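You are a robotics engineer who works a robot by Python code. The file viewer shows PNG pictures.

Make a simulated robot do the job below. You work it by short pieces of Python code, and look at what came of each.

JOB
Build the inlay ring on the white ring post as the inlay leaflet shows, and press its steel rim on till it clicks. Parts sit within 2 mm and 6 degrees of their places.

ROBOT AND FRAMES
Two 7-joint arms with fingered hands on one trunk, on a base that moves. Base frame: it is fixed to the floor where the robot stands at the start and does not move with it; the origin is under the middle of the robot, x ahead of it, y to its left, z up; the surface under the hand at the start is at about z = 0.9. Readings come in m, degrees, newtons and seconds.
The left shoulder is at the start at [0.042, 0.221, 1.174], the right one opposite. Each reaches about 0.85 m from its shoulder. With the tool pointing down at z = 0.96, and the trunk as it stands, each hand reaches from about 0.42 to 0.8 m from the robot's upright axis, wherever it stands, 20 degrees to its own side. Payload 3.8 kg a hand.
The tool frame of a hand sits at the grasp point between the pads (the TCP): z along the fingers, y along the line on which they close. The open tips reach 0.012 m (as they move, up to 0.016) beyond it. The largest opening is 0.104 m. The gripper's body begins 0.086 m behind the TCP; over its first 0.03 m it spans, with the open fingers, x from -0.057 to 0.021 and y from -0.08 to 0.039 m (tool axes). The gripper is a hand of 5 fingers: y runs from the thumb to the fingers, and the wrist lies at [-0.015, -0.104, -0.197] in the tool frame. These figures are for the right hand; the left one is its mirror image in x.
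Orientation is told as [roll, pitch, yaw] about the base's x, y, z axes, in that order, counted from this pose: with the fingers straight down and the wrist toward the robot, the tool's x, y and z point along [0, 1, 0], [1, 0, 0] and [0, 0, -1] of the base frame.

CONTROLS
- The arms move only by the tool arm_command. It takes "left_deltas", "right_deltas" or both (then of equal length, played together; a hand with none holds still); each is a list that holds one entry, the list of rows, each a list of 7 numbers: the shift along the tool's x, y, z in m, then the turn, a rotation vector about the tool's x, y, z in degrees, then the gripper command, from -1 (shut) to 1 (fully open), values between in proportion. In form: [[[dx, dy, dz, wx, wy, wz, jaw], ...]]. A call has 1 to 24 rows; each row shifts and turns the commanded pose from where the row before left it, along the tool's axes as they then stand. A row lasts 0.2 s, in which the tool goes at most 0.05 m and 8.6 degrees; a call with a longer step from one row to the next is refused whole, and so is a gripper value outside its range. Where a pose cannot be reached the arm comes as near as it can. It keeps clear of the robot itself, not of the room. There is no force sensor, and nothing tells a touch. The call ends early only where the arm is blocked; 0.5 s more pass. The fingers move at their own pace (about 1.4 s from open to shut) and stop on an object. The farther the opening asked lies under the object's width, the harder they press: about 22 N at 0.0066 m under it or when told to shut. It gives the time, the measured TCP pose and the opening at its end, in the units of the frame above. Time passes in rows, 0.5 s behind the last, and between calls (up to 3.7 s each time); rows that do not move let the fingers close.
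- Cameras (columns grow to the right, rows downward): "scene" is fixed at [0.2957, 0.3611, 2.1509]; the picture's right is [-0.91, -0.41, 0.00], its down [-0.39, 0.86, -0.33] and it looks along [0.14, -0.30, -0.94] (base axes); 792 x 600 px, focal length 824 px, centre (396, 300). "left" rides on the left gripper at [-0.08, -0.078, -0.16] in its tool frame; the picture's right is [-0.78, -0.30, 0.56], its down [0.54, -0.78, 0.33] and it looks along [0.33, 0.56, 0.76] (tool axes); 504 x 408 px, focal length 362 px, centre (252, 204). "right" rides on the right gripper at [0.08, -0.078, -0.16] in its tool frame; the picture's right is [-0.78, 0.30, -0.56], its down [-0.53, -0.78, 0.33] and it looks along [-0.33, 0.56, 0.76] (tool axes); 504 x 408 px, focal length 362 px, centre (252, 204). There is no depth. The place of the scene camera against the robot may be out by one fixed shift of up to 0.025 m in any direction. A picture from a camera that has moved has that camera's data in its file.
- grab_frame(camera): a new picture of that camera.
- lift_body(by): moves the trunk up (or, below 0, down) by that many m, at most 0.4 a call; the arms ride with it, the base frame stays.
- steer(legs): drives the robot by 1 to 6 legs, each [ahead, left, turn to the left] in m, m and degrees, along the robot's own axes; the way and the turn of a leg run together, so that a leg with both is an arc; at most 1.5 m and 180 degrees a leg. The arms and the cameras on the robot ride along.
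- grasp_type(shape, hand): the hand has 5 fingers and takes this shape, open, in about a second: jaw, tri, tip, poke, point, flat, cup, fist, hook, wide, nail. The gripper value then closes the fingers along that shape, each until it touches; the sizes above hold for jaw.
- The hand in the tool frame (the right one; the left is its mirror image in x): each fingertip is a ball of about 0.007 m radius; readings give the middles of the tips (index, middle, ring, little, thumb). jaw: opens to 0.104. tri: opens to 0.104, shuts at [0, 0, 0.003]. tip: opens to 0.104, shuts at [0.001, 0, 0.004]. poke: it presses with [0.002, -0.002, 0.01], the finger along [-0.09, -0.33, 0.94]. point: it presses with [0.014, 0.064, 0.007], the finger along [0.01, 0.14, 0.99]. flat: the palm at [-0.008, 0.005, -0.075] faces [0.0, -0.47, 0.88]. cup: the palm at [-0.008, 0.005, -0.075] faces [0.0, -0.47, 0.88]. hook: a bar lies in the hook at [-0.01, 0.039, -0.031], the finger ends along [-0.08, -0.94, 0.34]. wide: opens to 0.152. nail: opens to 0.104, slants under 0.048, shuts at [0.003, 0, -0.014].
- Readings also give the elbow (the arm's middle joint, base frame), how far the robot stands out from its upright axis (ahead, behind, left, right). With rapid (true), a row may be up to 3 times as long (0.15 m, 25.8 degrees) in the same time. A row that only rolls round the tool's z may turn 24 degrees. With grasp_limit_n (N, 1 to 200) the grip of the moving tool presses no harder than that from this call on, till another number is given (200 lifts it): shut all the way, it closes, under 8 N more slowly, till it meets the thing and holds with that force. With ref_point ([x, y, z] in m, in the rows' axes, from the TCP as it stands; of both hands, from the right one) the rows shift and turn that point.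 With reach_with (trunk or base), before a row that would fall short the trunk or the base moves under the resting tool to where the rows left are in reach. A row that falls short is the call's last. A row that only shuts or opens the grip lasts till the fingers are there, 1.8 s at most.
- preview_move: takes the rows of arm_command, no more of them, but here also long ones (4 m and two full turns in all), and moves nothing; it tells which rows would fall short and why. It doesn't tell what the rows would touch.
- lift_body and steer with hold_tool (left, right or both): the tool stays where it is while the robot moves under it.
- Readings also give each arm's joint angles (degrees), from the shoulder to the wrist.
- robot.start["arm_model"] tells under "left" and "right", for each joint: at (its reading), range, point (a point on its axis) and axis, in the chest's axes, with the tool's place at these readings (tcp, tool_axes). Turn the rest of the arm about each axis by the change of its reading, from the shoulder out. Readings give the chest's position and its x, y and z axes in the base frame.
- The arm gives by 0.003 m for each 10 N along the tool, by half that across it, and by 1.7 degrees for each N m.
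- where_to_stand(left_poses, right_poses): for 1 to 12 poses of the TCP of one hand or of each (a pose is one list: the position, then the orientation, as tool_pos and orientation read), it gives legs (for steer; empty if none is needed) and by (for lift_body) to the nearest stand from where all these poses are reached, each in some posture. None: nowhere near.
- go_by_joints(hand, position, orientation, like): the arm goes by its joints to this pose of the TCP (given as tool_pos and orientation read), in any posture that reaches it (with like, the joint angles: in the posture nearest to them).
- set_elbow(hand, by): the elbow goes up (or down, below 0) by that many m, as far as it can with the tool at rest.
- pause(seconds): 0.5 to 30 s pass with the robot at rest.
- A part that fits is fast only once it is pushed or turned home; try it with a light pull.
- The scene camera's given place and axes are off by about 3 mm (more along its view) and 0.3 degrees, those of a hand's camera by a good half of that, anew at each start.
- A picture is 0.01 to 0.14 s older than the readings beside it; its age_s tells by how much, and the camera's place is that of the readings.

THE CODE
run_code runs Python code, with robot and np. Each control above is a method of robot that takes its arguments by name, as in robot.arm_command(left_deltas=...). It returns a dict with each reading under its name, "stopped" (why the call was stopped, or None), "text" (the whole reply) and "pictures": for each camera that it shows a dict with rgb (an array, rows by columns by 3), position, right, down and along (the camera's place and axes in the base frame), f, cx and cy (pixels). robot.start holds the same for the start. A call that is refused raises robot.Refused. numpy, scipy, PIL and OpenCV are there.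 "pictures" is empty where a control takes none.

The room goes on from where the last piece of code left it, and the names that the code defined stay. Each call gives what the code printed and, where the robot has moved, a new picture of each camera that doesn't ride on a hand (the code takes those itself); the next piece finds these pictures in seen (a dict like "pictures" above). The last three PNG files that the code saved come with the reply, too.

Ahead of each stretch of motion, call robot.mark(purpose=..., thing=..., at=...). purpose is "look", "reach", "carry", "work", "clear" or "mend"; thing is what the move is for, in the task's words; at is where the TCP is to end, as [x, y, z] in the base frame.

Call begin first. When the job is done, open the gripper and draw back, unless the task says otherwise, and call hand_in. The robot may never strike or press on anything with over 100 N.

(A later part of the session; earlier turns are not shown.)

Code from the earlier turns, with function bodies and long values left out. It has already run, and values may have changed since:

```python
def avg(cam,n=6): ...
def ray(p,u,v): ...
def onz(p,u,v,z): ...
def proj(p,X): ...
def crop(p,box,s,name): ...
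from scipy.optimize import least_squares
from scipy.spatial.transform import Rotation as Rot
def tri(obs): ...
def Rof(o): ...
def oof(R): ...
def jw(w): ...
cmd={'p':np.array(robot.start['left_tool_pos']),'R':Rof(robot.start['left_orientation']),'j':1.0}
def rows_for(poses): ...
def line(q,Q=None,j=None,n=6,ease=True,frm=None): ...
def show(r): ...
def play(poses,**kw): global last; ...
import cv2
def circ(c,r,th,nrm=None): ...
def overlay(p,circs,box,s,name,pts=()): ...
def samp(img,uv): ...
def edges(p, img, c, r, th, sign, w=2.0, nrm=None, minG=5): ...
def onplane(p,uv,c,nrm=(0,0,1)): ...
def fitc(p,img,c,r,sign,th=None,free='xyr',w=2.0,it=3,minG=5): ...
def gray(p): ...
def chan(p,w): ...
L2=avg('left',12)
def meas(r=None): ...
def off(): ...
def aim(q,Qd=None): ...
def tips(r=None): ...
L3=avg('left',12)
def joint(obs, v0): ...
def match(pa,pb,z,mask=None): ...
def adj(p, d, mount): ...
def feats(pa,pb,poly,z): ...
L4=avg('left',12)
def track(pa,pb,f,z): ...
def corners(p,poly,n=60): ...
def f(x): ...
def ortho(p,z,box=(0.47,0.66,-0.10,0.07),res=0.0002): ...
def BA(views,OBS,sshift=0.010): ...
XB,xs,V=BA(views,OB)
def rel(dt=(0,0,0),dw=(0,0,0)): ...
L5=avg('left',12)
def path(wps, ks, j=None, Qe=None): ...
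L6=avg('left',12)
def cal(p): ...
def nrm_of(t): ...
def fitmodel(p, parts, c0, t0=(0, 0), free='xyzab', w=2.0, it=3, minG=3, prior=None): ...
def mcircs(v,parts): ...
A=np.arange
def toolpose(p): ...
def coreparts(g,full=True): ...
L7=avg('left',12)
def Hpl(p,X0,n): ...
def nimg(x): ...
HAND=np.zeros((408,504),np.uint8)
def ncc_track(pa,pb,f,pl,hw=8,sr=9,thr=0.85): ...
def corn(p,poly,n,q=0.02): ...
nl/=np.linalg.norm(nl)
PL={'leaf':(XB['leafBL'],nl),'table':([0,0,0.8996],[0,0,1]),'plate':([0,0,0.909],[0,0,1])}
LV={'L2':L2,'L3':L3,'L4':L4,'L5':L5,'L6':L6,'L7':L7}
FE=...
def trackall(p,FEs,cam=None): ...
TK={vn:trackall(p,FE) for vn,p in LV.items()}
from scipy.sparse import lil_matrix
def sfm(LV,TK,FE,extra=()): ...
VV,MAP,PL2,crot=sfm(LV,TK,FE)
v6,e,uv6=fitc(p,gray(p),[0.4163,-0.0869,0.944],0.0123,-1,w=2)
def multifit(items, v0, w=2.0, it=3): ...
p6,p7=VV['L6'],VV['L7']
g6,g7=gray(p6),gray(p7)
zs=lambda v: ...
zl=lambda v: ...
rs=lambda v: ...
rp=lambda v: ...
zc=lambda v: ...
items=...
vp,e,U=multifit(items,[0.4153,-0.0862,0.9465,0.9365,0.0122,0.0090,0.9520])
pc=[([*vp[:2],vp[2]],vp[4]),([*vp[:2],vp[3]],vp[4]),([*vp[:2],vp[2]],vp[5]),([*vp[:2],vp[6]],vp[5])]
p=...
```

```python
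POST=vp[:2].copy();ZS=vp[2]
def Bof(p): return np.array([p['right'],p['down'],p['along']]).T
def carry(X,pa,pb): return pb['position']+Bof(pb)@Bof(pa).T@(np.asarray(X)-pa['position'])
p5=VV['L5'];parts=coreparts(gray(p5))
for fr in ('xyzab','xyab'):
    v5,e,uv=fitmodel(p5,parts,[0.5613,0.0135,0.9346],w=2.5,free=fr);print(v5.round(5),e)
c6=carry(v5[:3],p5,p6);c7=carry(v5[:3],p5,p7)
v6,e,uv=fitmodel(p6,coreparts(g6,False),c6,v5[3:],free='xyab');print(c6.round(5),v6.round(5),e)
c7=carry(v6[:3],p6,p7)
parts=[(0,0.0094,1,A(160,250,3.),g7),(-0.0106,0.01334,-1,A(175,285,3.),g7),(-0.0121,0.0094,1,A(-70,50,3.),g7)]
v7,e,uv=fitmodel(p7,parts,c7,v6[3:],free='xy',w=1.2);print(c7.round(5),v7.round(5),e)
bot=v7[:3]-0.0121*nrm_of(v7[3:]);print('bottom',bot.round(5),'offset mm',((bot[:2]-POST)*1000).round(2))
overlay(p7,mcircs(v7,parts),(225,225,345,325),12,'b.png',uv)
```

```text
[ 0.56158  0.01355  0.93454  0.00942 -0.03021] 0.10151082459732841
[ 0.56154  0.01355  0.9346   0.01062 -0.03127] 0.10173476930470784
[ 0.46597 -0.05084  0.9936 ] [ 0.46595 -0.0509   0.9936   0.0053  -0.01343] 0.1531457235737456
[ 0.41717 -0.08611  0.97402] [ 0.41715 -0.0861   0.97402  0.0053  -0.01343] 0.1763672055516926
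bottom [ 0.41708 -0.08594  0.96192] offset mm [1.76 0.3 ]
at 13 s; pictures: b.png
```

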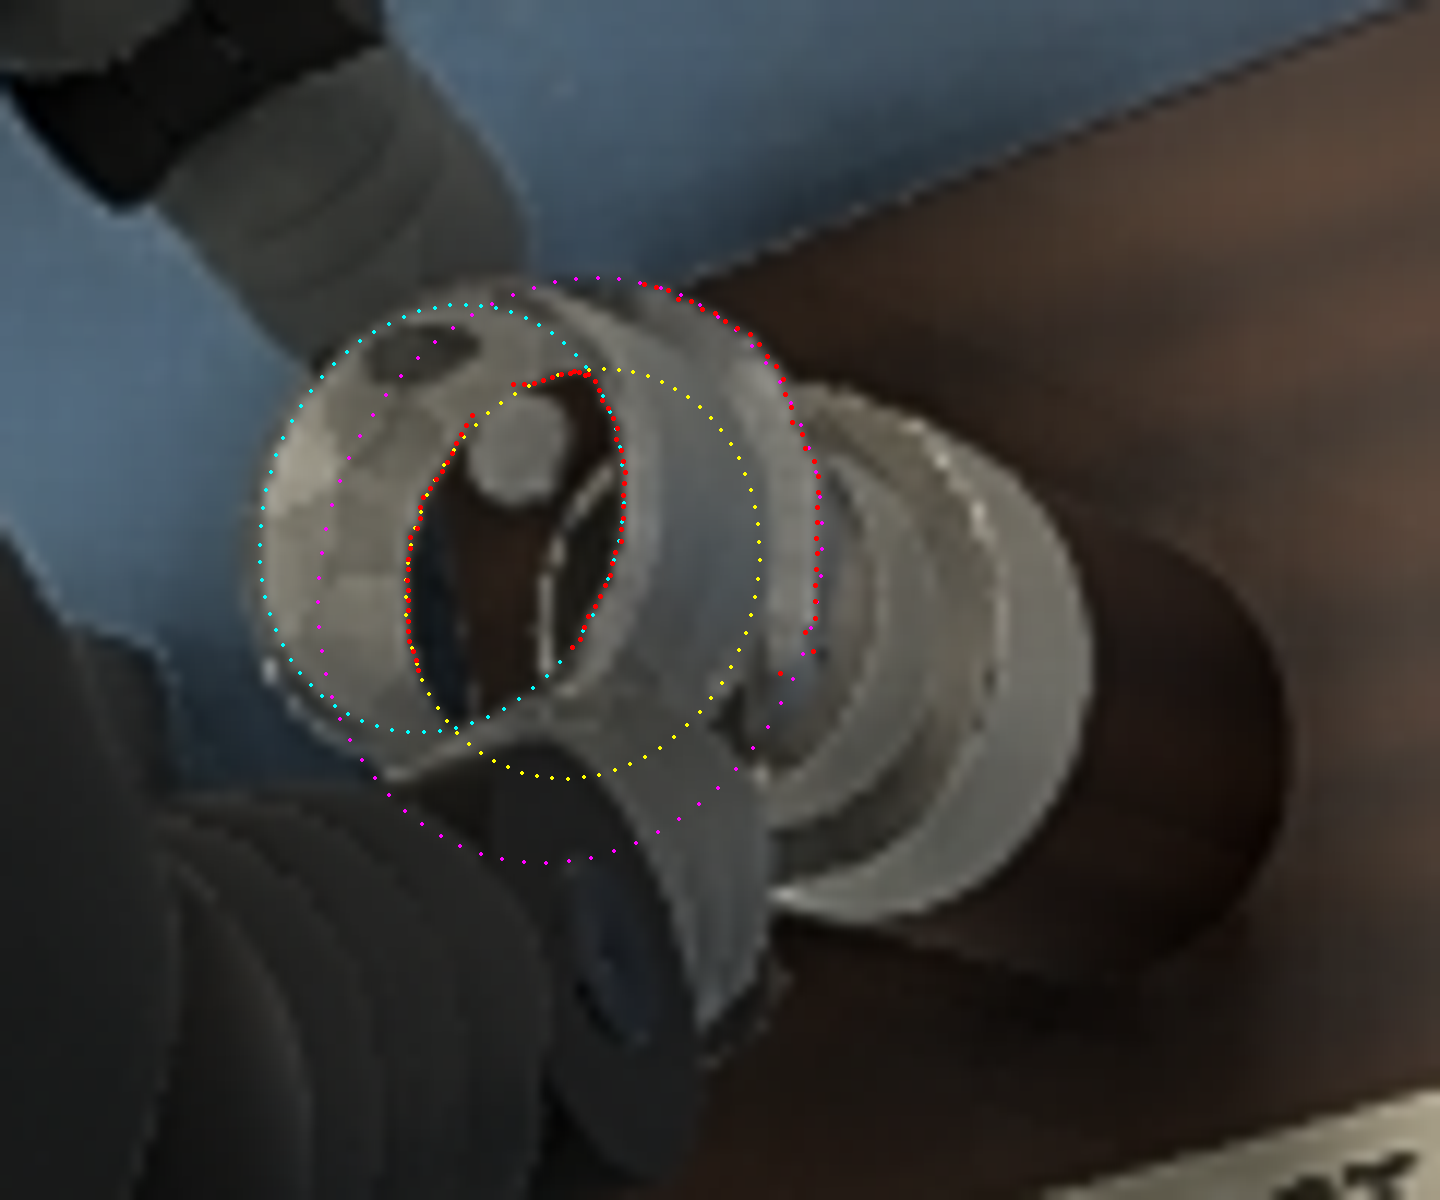

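```python
def loc(L,verbose=True):
    C=adj(cal(L),np.r_[0,0,0,crot],0);ob=[]
    # track from the two nearest reference views
    refs=sorted(VV,key=lambda v:np.linalg.norm(VV[v]['position']-C['position']))[:2]
    for rv in refs:
        for pl in PL2:
            ids=[i for i in TK[rv] if i in MAP and FE[i][0]==pl]
            if not ids: continue
            g,ok=ncc_track(VV[rv],C,np.array([TK[rv][i] for i in ids]),PL2[pl],thr=0.8 if pl=='table' else 0.88)
            ob+=[(MAP[i],gg) for i,gg,o in zip(ids,g,ok) if o]
    X=np.array([o[0] for o in ob]);U=np.array([o[1] for o in ob])
    sig=np.array([0.001]*3+[0.0004]*3)
    s=least_squares(lambda d:np.r_[((proj(adj(C,d,0),X)-U)/0.15).ravel(),d/sig],np.zeros(6),x_scale=1e-3,loss='soft_l1')
    Cn=adj(C,s.x,0)
    if verbose: print('loc n',len(X),'med px',round(np.median(np.abs(s.fun))*.15,3),'shift',((Cn['position']-C['position'])*1000).round(2),'rot',np.degrees(s.x[3:]).round(3))
    return Cn
def tcp(C):
    # tool pose in the map from a localised picture
    R=Bof(C)@BTC.T;return C['position']-R@CTC,R
_p,_R=toolpose(L7);_C=adj(cal(L7),np.r_[0,0,0,crot],0);BTC=_R.T@Bof(_C);CTC=_R.T@(_C['position']-_p)
print('true-cmd',tcp(p7)[0]-cmd['p'])
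r=play(line(rel(dw=(-0.00176,-0.0003,-0.0063)),n=3))
L8=avg('left',12);p8=loc(L8);g8=gray(p8)
print('true-cmd',tcp(p8)[0]-cmd['p'])
c8=carry(v7[:3],p7,p8)
parts=[(0,0.0094,1,A(160,250,3.),g8),(-0.0106,0.01334,-1,A(215,285,3.),g8)]
v8,e,uv=fitmodel(p8,parts,c8,v7[3:],free='xy',w=1.2);print(c8.round(5),v8.round(5),e)
bot=c8-0.0121*nrm_of(v7[3:]);print('bottom',bot.round(5),'offset mm',((bot[:2]-POST)*1000).round(2))
overlay(p8,mcircs(v8,parts)+pc[:2],(225,225,345,325),12,'b.png')
```

```text
true-cmd [-0.00023834  0.00145195 -0.00106149]
stopped None t 13.6 pos [0.4142, -0.0854, 0.9675] ori [-0.1, 0.0, -44.7] w 0.0162 | cmd [ 0.4162 -0.0861  0.9688] [  0.1  -0.3 -44.8]
loc n 144 med px 0.038 shift [ 0.36  0.93 -0.26] rot [-0.013  0.031 -0.016]
true-cmd [-0.00078303  0.00145083 -0.00142074]
[ 0.41483 -0.0864   0.96738] [ 0.41491 -0.08644  0.96738  0.0053  -0.01343] 0.10590921802179595
bottom [ 0.41476 -0.08624  0.95528] offset mm [-0.56  0.  ]
at 14 s; pictures: scene, b.png
```

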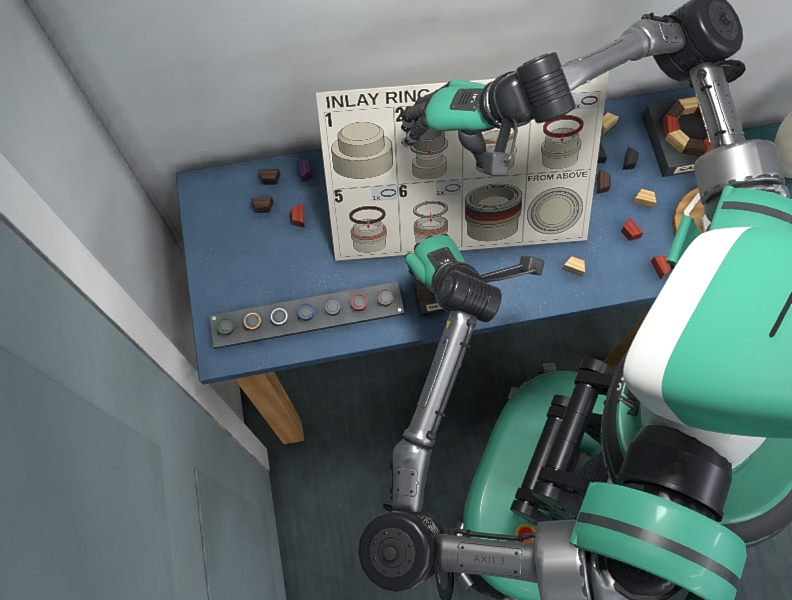

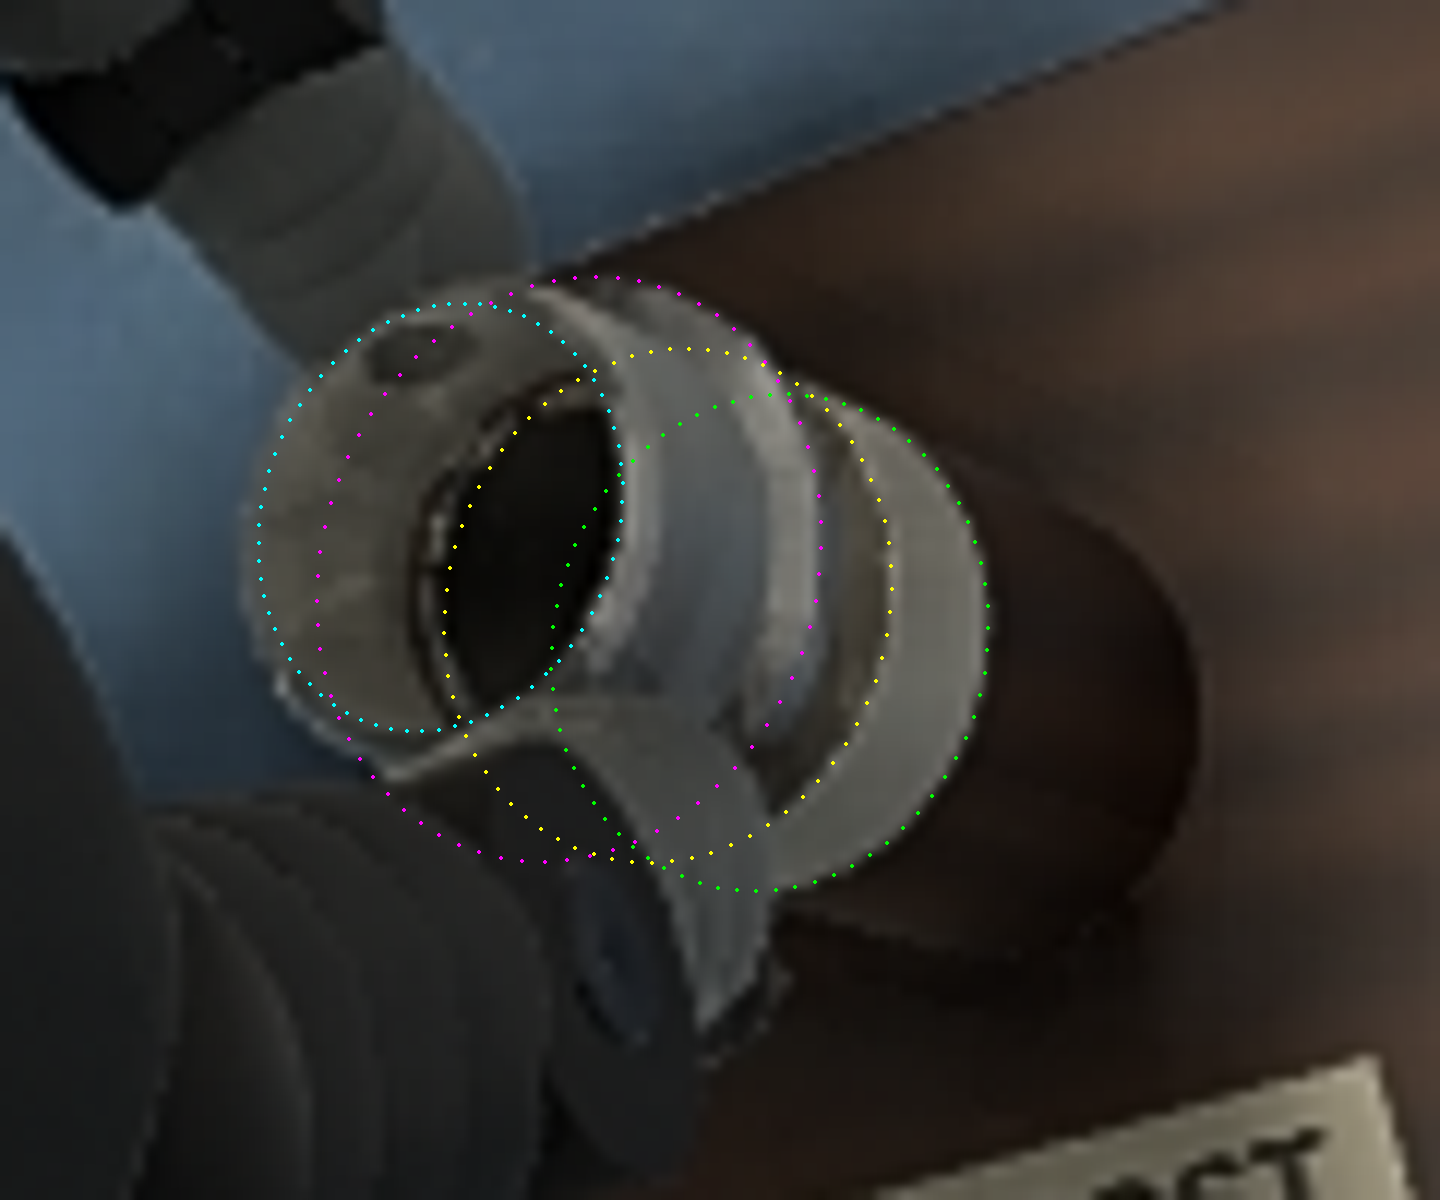

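```python
p0=cmd['p'].copy()
r=play(path([p0+[0.00045,0,-0.001],p0+[0.00045,0,-0.0088]],[1,5]))
L9=avg('left',12);p9=loc(L9);g9=gray(p9)
print('true-cmd',tcp(p9)[0]-cmd['p'],tips()[0])
c9=carry(v7[:3],p7,p9)
parts=[(0,0.0094,1,A(160,250,3.),g9),(-0.0106,0.01334,-1,A(170,285,3.),g9)]
v9,e,uv=fitmodel(p9,parts,c9,v7[3:],free='xy',w=1.5);print(c9.round(5),v9.round(5),e)
bot=c9-0.0121*nrm_of(v7[3:]);print('bottom',bot.round(5),'offset mm',((bot[:2]-POST)*1000).round(2))
overlay(p9,mcircs(v9,parts)+pc[1:2],(225,225,345,325),12,'b.png')
```

```text
stopped None t 14.9 pos [0.4157, -0.0853, 0.958] ori [-0.1, 0.0, -44.7] w 0.0163 | cmd [ 0.4166 -0.0861  0.96  ] [  0.1  -0.3 -44.8]
loc n 145 med px 0.045 shift [ 0.39  0.27 -0.59] rot [-0.021 -0.019 -0.071]
true-cmd [-0.00032426  0.00183899 -0.00133495] [[-0.0017  0.016   0.0036]
 [-0.0005 -0.016   0.0032]]
[ 0.41574 -0.08602  0.95867] [ 0.41564 -0.08621  0.95867  0.0053  -0.01343] 0.10815391789696392
bottom [ 0.41567 -0.08585  0.94657] offset mm [0.35 0.39]
at 15 s; pictures: scene, b.png
```

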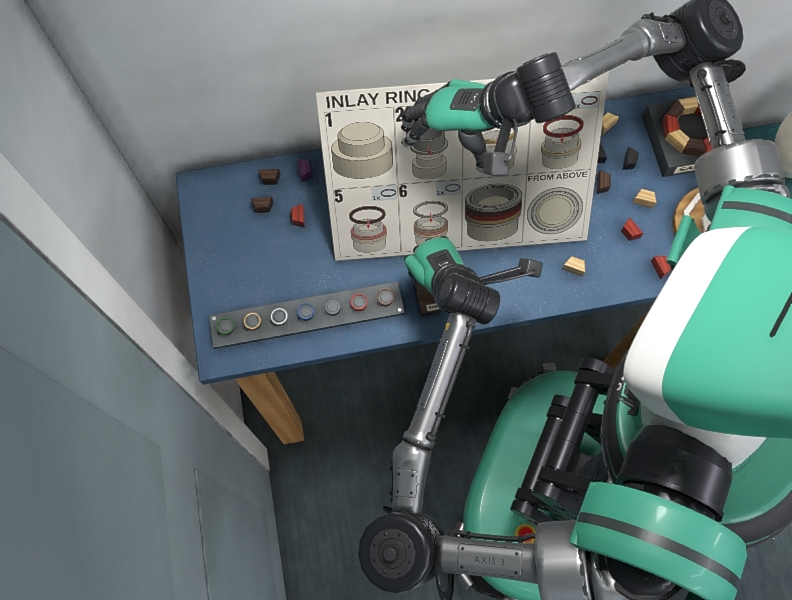

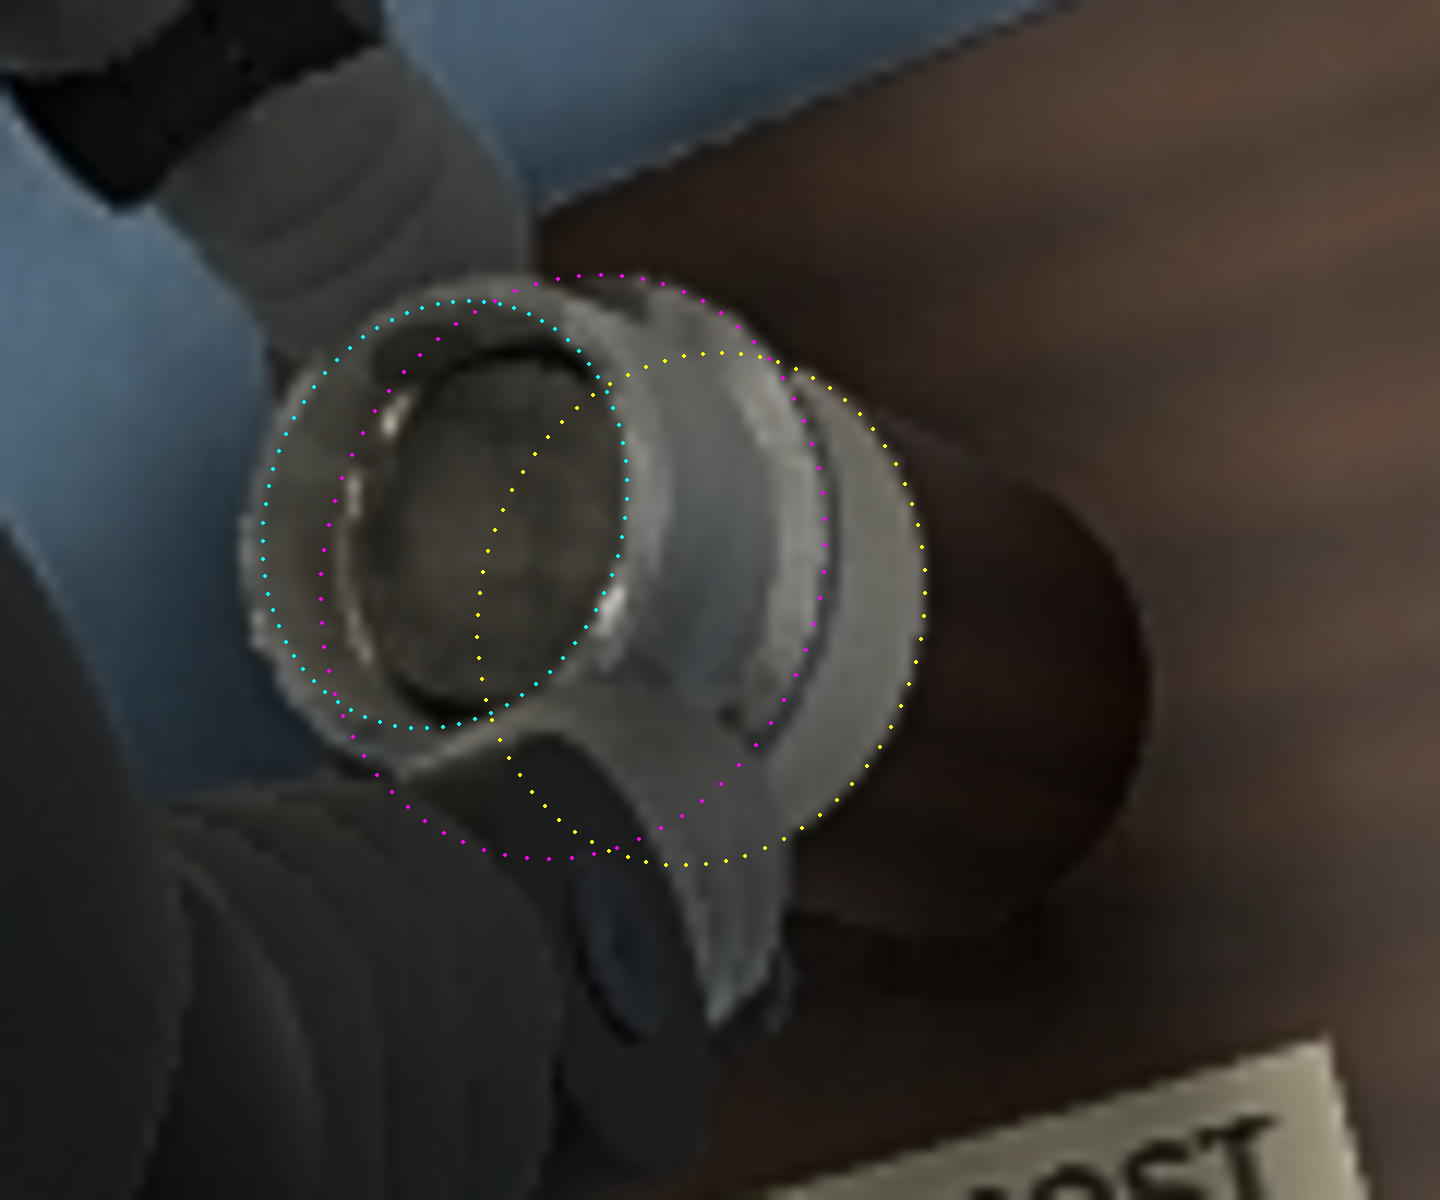

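```python
robot.mark(purpose="clear",thing="steel core",at=[0.416,-0.085,0.978])
p0=cmd['p'].copy();j=jw(0.040)
r=play([(p0,cmd['R'],j),(p0+[0,0,0.006],cmd['R'],j),(p0+[0.001,0.001,0.018],cmd['R'],j)])
L10=avg('left',12);p10=loc(L10);g10=gray(p10)
parts=[(0,0.00938,1,A(0,360,4.),g10),(-0.0106,0.01334,-1,A(95,285,3.),g10),(-0.0106,0.01086,1,A(125,250,3.),g10)]
for fr in ('xyzab','xyz','xy'):
    v10,e,uv=fitmodel(p10,parts,[*POST,0.9588],free=fr,w=1.5);print(v10.round(5),e)
overlay(p10,mcircs(v10,parts),(225,215,345,335),11,'b.png')
```

```text
stopped None t 17.0 pos [0.4161, -0.0844, 0.9766] ori [-0.1, 0.0, -44.7] w 0.0389 | cmd [ 0.4176 -0.0851  0.978 ] [  0.1  -0.3 -44.8]
loc n 145 med px 0.041 shift [-0.13  1.85  0.4 ] rot [-0.034 -0.012 -0.048]
[ 0.41502 -0.0862   0.95922 -0.01198 -0.00609] 0.1690303878269104
[ 0.41496 -0.08615  0.95939  0.       0.     ] 0.1658007514275181
[ 0.41529 -0.08617  0.9588   0.       0.     ] 0.17608969183942505
at 17 s; pictures: scene, b.png
```

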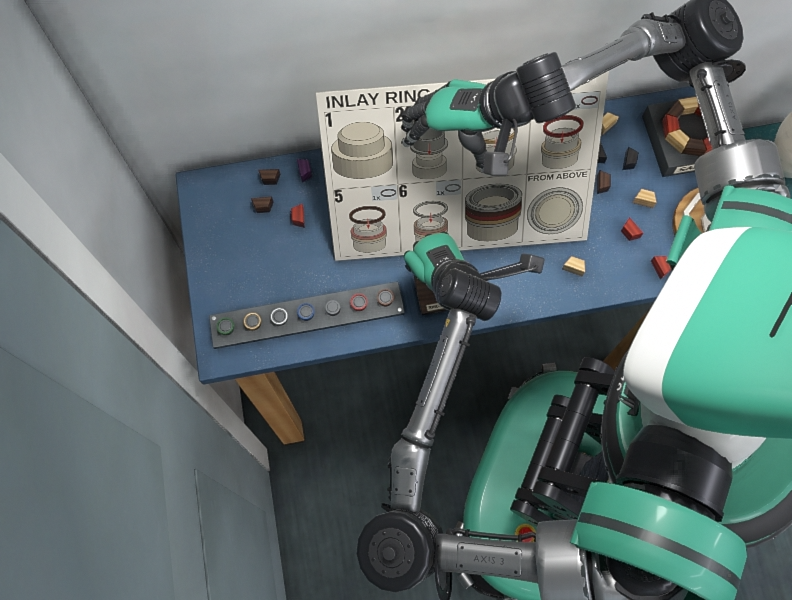

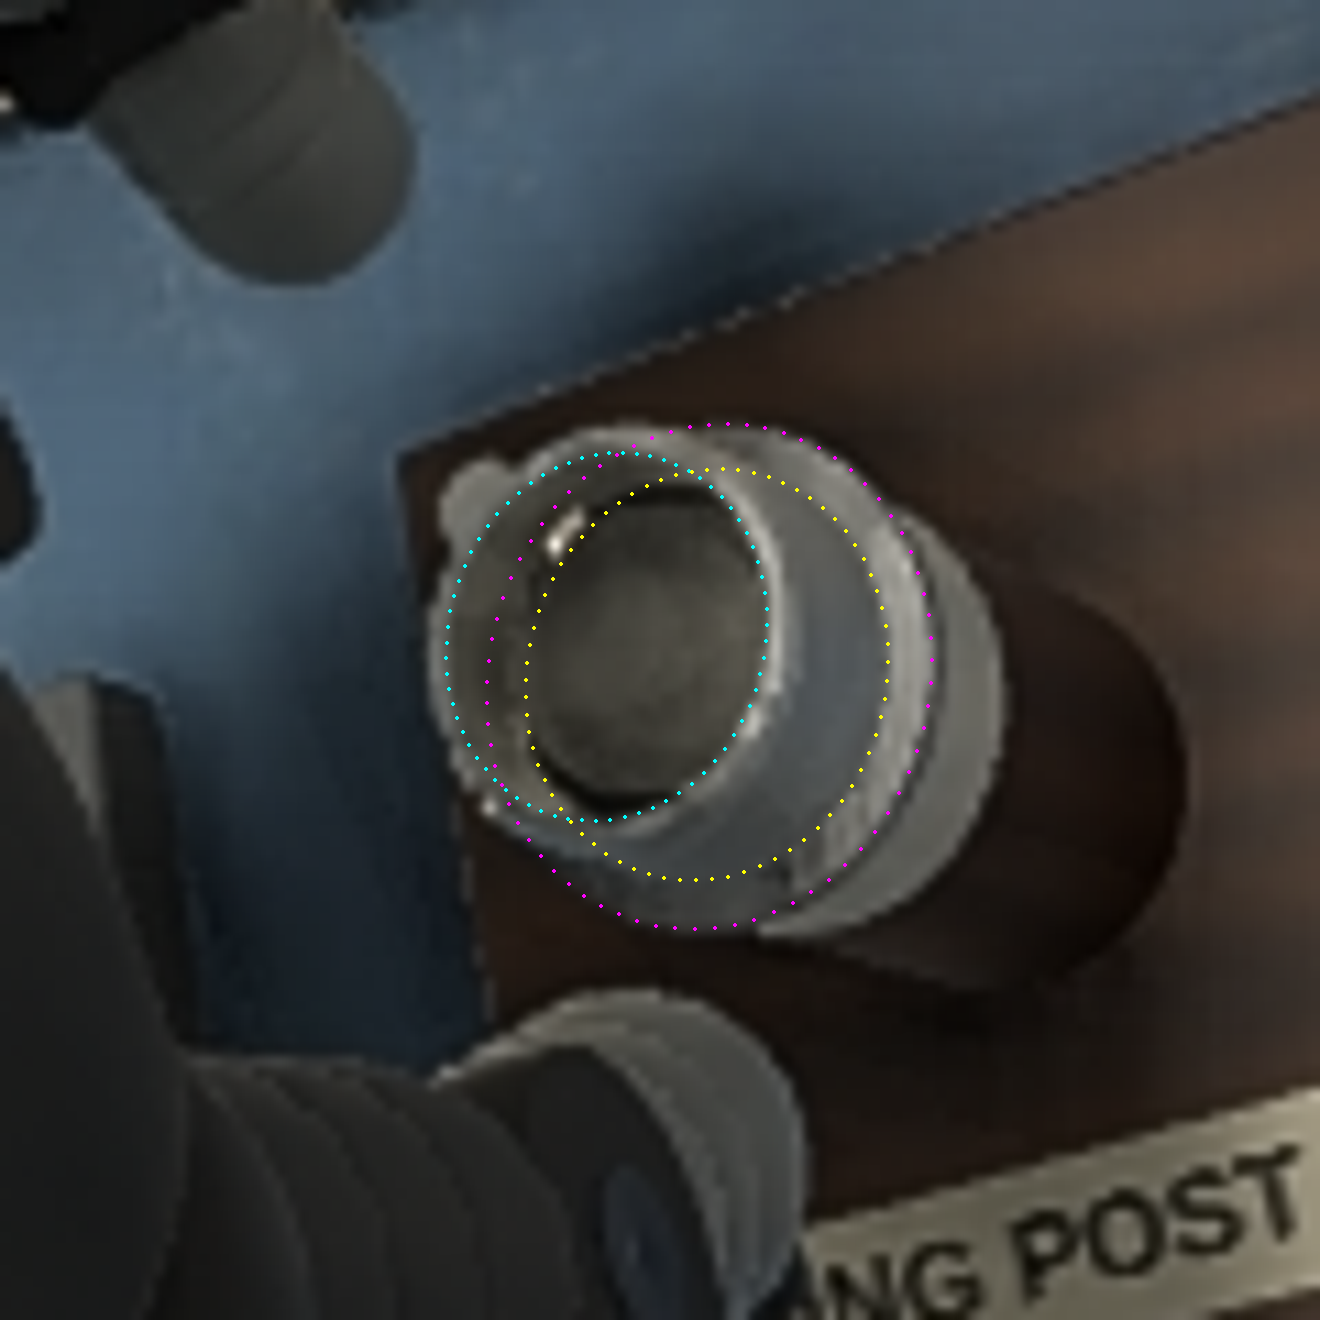

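```python
CORE=np.array([0.41525,-0.08618,0.9589])
# where the index pad bore on the core, in the tool frame
d=ray(p6,260.1,254.4);o=p6['position'];ts=np.linspace(0.18,0.23,5001);Xr=o+ts[:,None]*d
rr=np.linalg.norm(Xr[:,:2]-v6[:2],axis=1);k=np.where(np.diff(np.sign(rr-0.0094))>0)[0][0]
pt,Rt=tcp(p6);print('pad point in tool',(Rt.T@(Xr[k]-pt)*1000).round(2),'core top in tool',(Rt.T@(v6[:3]-pt)*1000).round(2))
TC=np.array([-0.0005,0.0015,-0.0012])   # true - commanded
PIN=np.array([-0.0009,0.0006,0.0036])
TAN=np.array([0.6655,0.0887,0.9242])
g_=TAN-[0,0,0.0012]-Rt@PIN;print(g_)
robot.mark(purpose="reach",thing="tan inlay ring",at=g_.round(4).tolist())
q=g_+[0,0,0.022]-TC
r=play(path([[0.50,-0.027,0.988],[0.635,0.068,0.975],q],[4,9,13],j=[jw(0.041)]*3))
print(tips(),r['left_joint angles'],r['chest position'])
L11=avg('left',12)
crop(L11,(0,0,504,408),3,'a.png')
```

```text
pad point in tool [-1.6  10.29  4.21] core top in tool [-1.66  0.9   0.01]
[0.66570772 0.08977008 0.92659735]
stopped None t 20.1 pos [0.6657, 0.0885, 0.9472] ori [0.3, -0.1, -44.8] w 0.0389 | cmd [0.6662 0.0883 0.9498] [  0.1  -0.3 -44.8]
(array([[-0.0015,  0.027 ,  0.0041],
       [-0.0001, -0.0279,  0.0034]]), array([[0.68382166, 0.06842074, 0.94313933],
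       [0.6458493 , 0.10809676, 0.94375083]])) [78.8, 25.0, -62.5, 62.5, 75.1, -63.3, -14.6] [0.0032, 0.0002, 1.179]
at 20 s; pictures: scene, a.png
```

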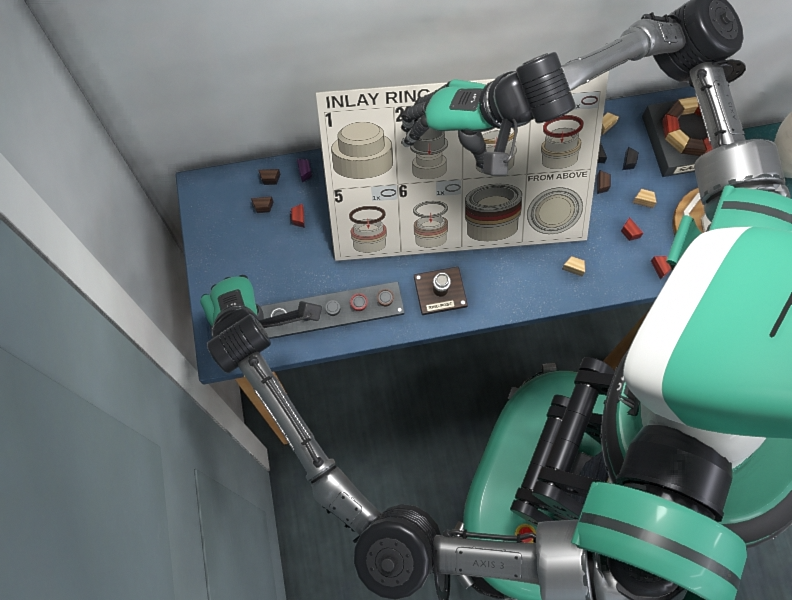

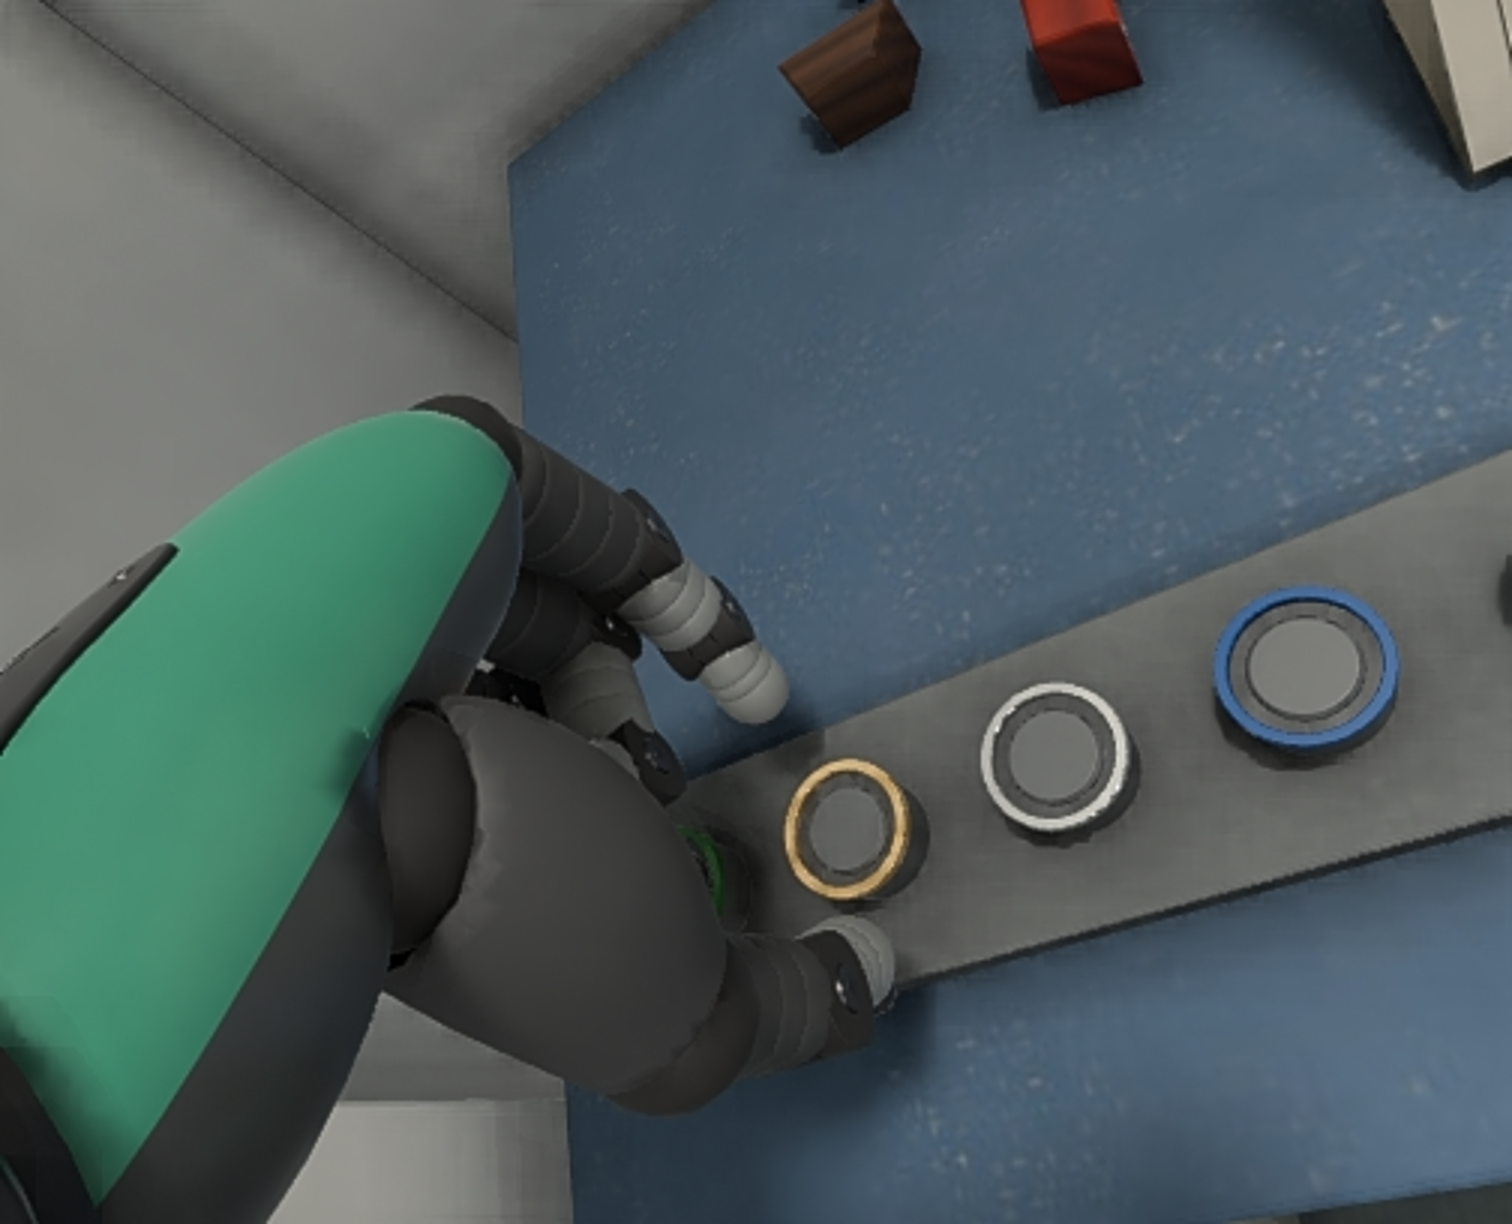

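```python
p11=loc(L11);print('true-cmd',tcp(p11)[0]-cmd['p'])
def addview(name,L,C,polys):
    global FE
    LV[name]=L;VV[name]=C;TK[name]={}
    for pl,poly,n in polys:
        U=corn(L,poly,n);X=onplane(C,U,*PL2[pl])
        for u,x in zip(U,X): FE.append((pl,name,u));MAP[len(FE)-1]=x;TK[name][len(FE)-1]=u
addview('L11',L11,p11,[('table',[[190,70],[450,60],[490,135],[270,225],[200,150]],70),('table',[[310,345],[490,295],[490,385],[320,390]],20)])
g11=gray(p11)
for nm,c,im in (('tan',TAN,chan(p11,(1,0,-1))),('tanG',TAN,g11),('rim',[0.6304,0.0642,0.9242],g11),('blue',[0.5953,0.0397,0.9242],chan(p11,(-1,0,1)))):
    vo,e,uv=fitc(p11,im,c,0.0133,-1,w=2.5);vi,e2,uv=fitc(p11,im,vo[:3],0.0111,1,w=1.5);print(nm,vo.round(5),round(e,3),vi.round(5),round(e2,3))
crop(L11,(250,215,390,315),11,'a.png')
```

```text
loc n 6 med px 0.028 shift [-0.02  0.04 -0.11] rot [-0.001 -0.    -0.001]
true-cmd [-0.00181404  0.00167673 -0.00107475]
tan [0.66581 0.08858 0.9242  0.01357] 0.161 [0.66571 0.08858 0.9242  0.01101] 0.156
tanG [0.66605 0.0886  0.9242  0.01333] 0.111 [0.66591 0.08859 0.9242  0.01126] 0.114
rim [0.63056 0.06414 0.9242  0.01311] 0.117 [0.63051 0.06411 0.9242  0.0113 ] 0.114
blue [0.59538 0.0396  0.9242  0.01334] 0.064 [0.5953  0.03962 0.9242  0.01116] 0.061
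at 20 s; pictures: a.png
```

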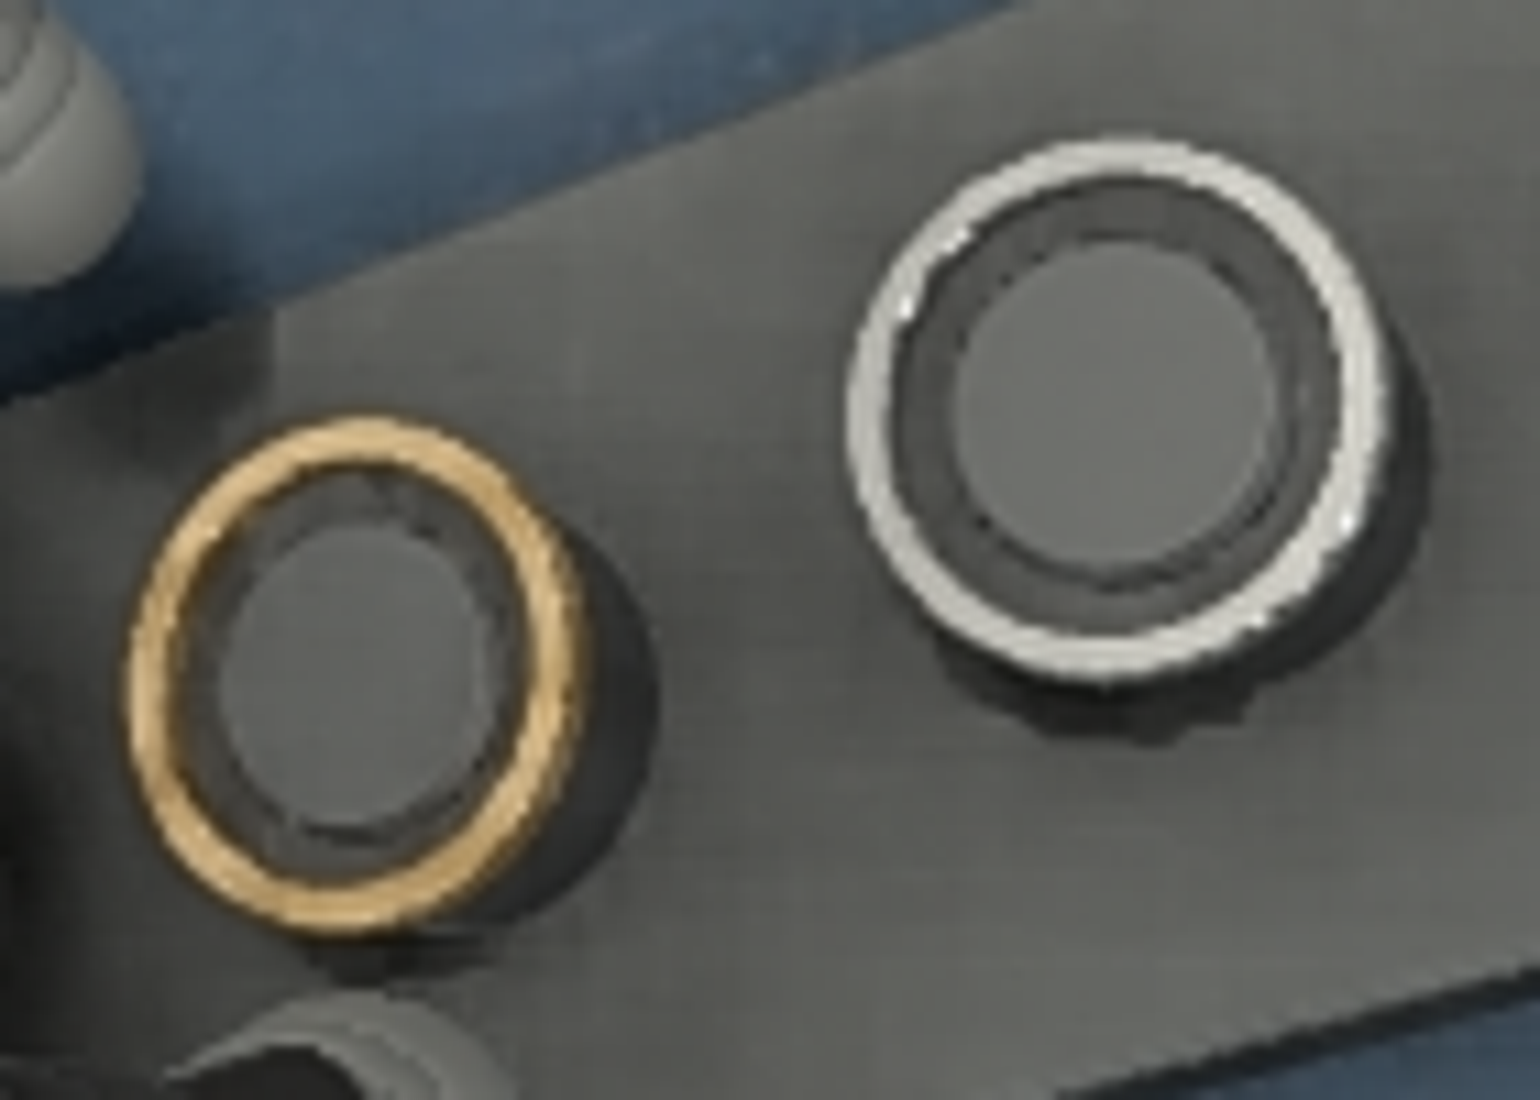

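```python
TAN=np.array([0.6658,0.0886,0.9238]);PIN=np.array([-0.0009,0.0005,0.0039])
pt,Rt=tcp(p11);g_=TAN-Rt@PIN
r=play(line(cmd['p']+(g_-pt),None,jw(0.037),n=5))
L12=avg('left',12);p12=loc(L12);pt,Rt=tcp(p12);print('true-cmd',pt-cmd['p'],tips()[0])
g12=gray(p12)
vo,e,uv=fitc(p12,g12,[0.666,0.0886,0.9246],0.0133,-1,w=2);vi,e2,uv=fitc(p12,g12,vo[:3],0.0112,1,w=1.5);print(vo.round(5),round(e,3),vi.round(5),round(e2,3))
print('ring mid in tool',(Rt.T@(np.r_[vo[:2],0.9238]-pt)*1000).round(2))
overlay(p12,[(vo[:3],vo[3]),(vi[:3],vi[3])],(215,215,335,335),11,'a.png')
```

```text
stopped None t 21.9 pos [0.6661, 0.0896, 0.9271] ori [0.3, -0.1, -44.8] w 0.0359 | cmd [0.6679 0.0879 0.9288] [  0.1  -0.3 -44.8]
loc n 89 med px 0.031 shift [-0.98  0.06 -0.21] rot [ 0.005 -0.006 -0.021]
true-cmd [-0.00089797  0.00173456 -0.00064654] [[ 0.      0.0258  0.0041]
 [-0.0005 -0.0271  0.0034]]
[0.66585 0.08864 0.9246  0.01328] 0.113 [0.6657  0.0886  0.9246  0.01129] 0.125
ring mid in tool [-1.52 -0.1   4.32]
at 22 s; pictures: scene, a.png
```

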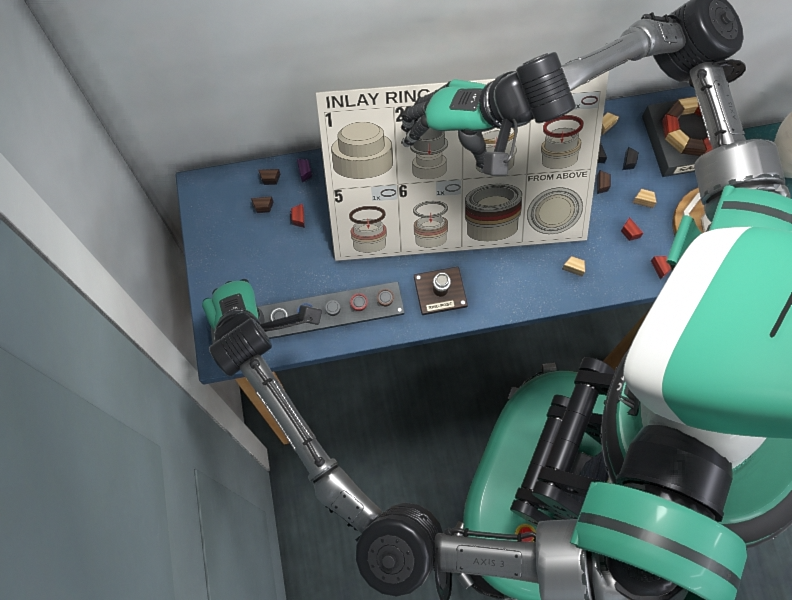

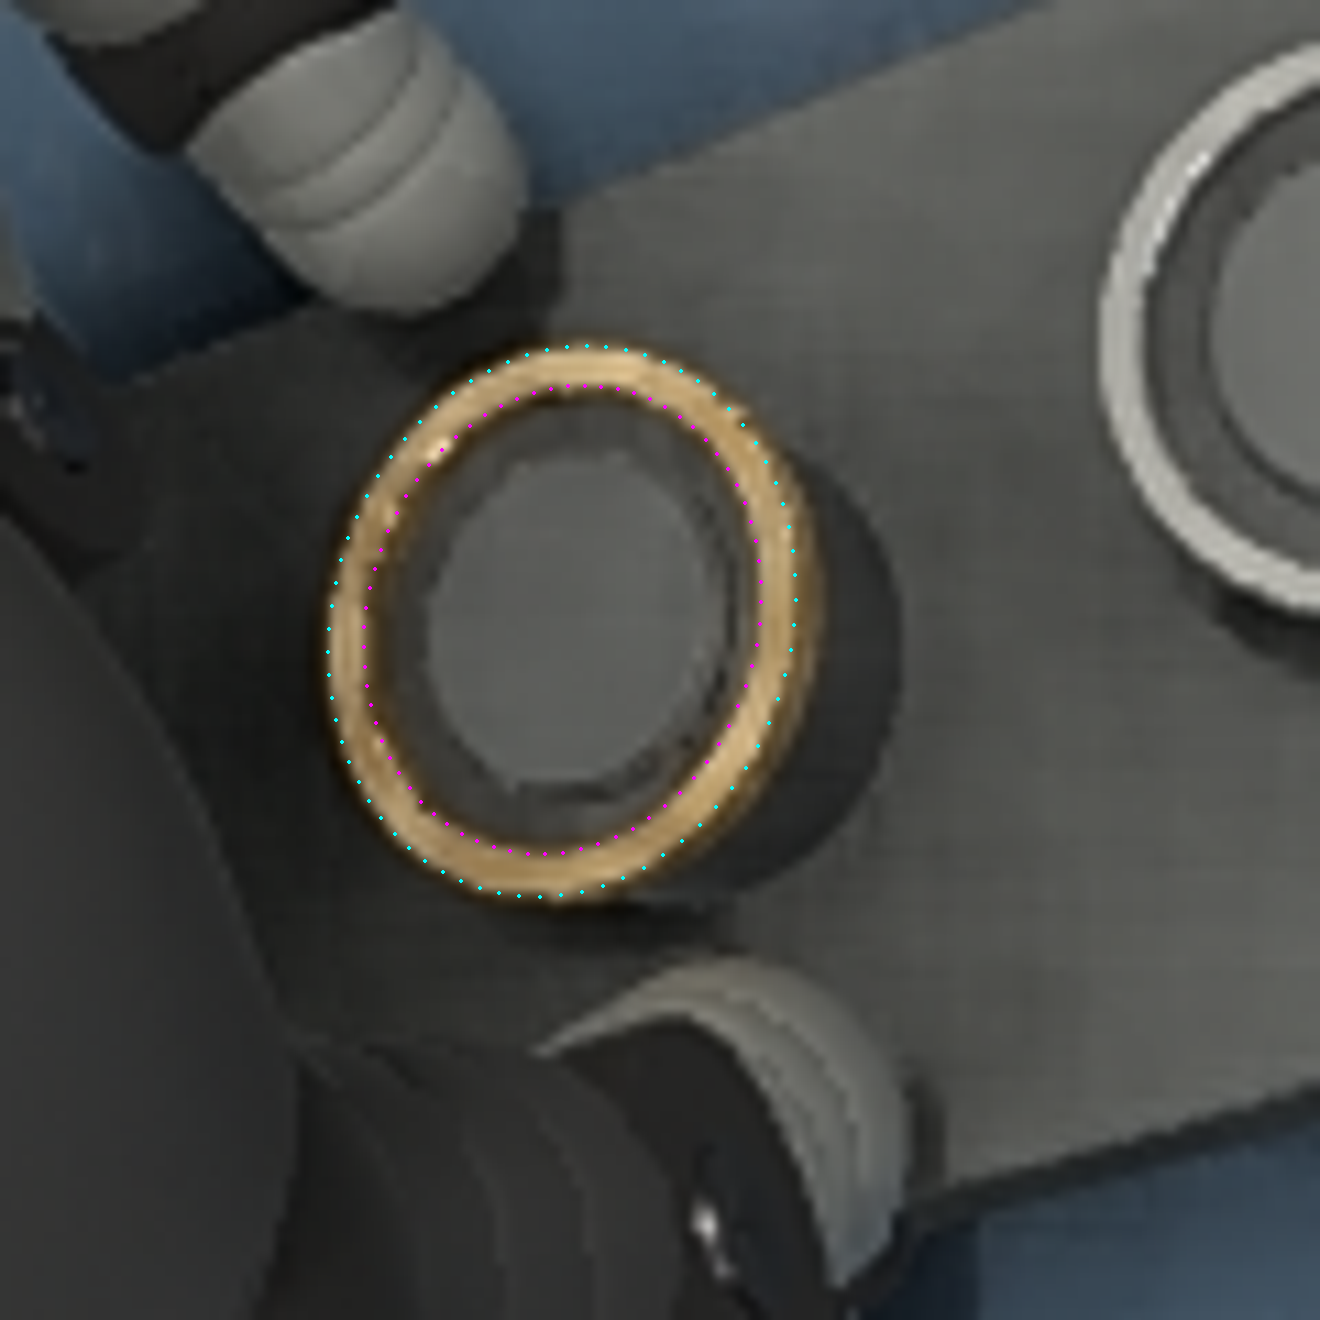

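```python
q=rel((-0.0006,-0.0004,0.0005))
r=play([(q,cmd['R'],cmd['j']),(q,cmd['R'],-1.0)],grasp_limit_n=5)
L13=avg('left',12);p13=loc(L13);pt,Rt=tcp(p13);print('true-cmd',pt-cmd['p'],tips()[0])
def ringparts(g,ro=0.01328,ri=0.01129): return [(0,ro,-1,np.r_[A(160,295,3.),A(335,440,3.)],g),(0,ri,1,np.r_[A(155,455,3.)],g)]
g13=gray(p13);parts=ringparts(g13)
for fr in ('xyzab','xyab'):
    v13,e,uv=fitmodel(p13,parts,[0.6658,0.0886,0.9246],free=fr,w=2.5);print(v13.round(5),np.degrees(v13[3:]).round(1),e,(Rt.T@(v13[:3]-pt)*1000).round(2))
overlay(p13,mcircs(v13,parts),(215,215,335,335),11,'a.png')
```

```text
stopped None t 23.4 pos [0.665, 0.0889, 0.928] ori [0.3, -0.1, -44.8] w 0.022 | cmd [0.6672 0.0878 0.9283] [  0.1  -0.3 -44.8]
loc n 87 med px 0.028 shift [-0.33  0.24  0.03] rot [-0.013  0.031  0.005]
true-cmd [-0.00154952  0.00191007 -0.00020484] [[ 0.0001  0.0179  0.0039]
 [ 0.0008 -0.019   0.0027]]
[ 0.66525  0.08922  0.92526  0.01051 -0.01942] [ 0.6 -1.1] 0.14379645092633397 [-0.6   0.05  2.8 ]
[ 0.66571  0.0892   0.9246   0.00324 -0.02345] [ 0.2 -1.3] 0.14120061323655853 [-0.29  0.39  3.47]
at 23 s; pictures: scene, a.png
```

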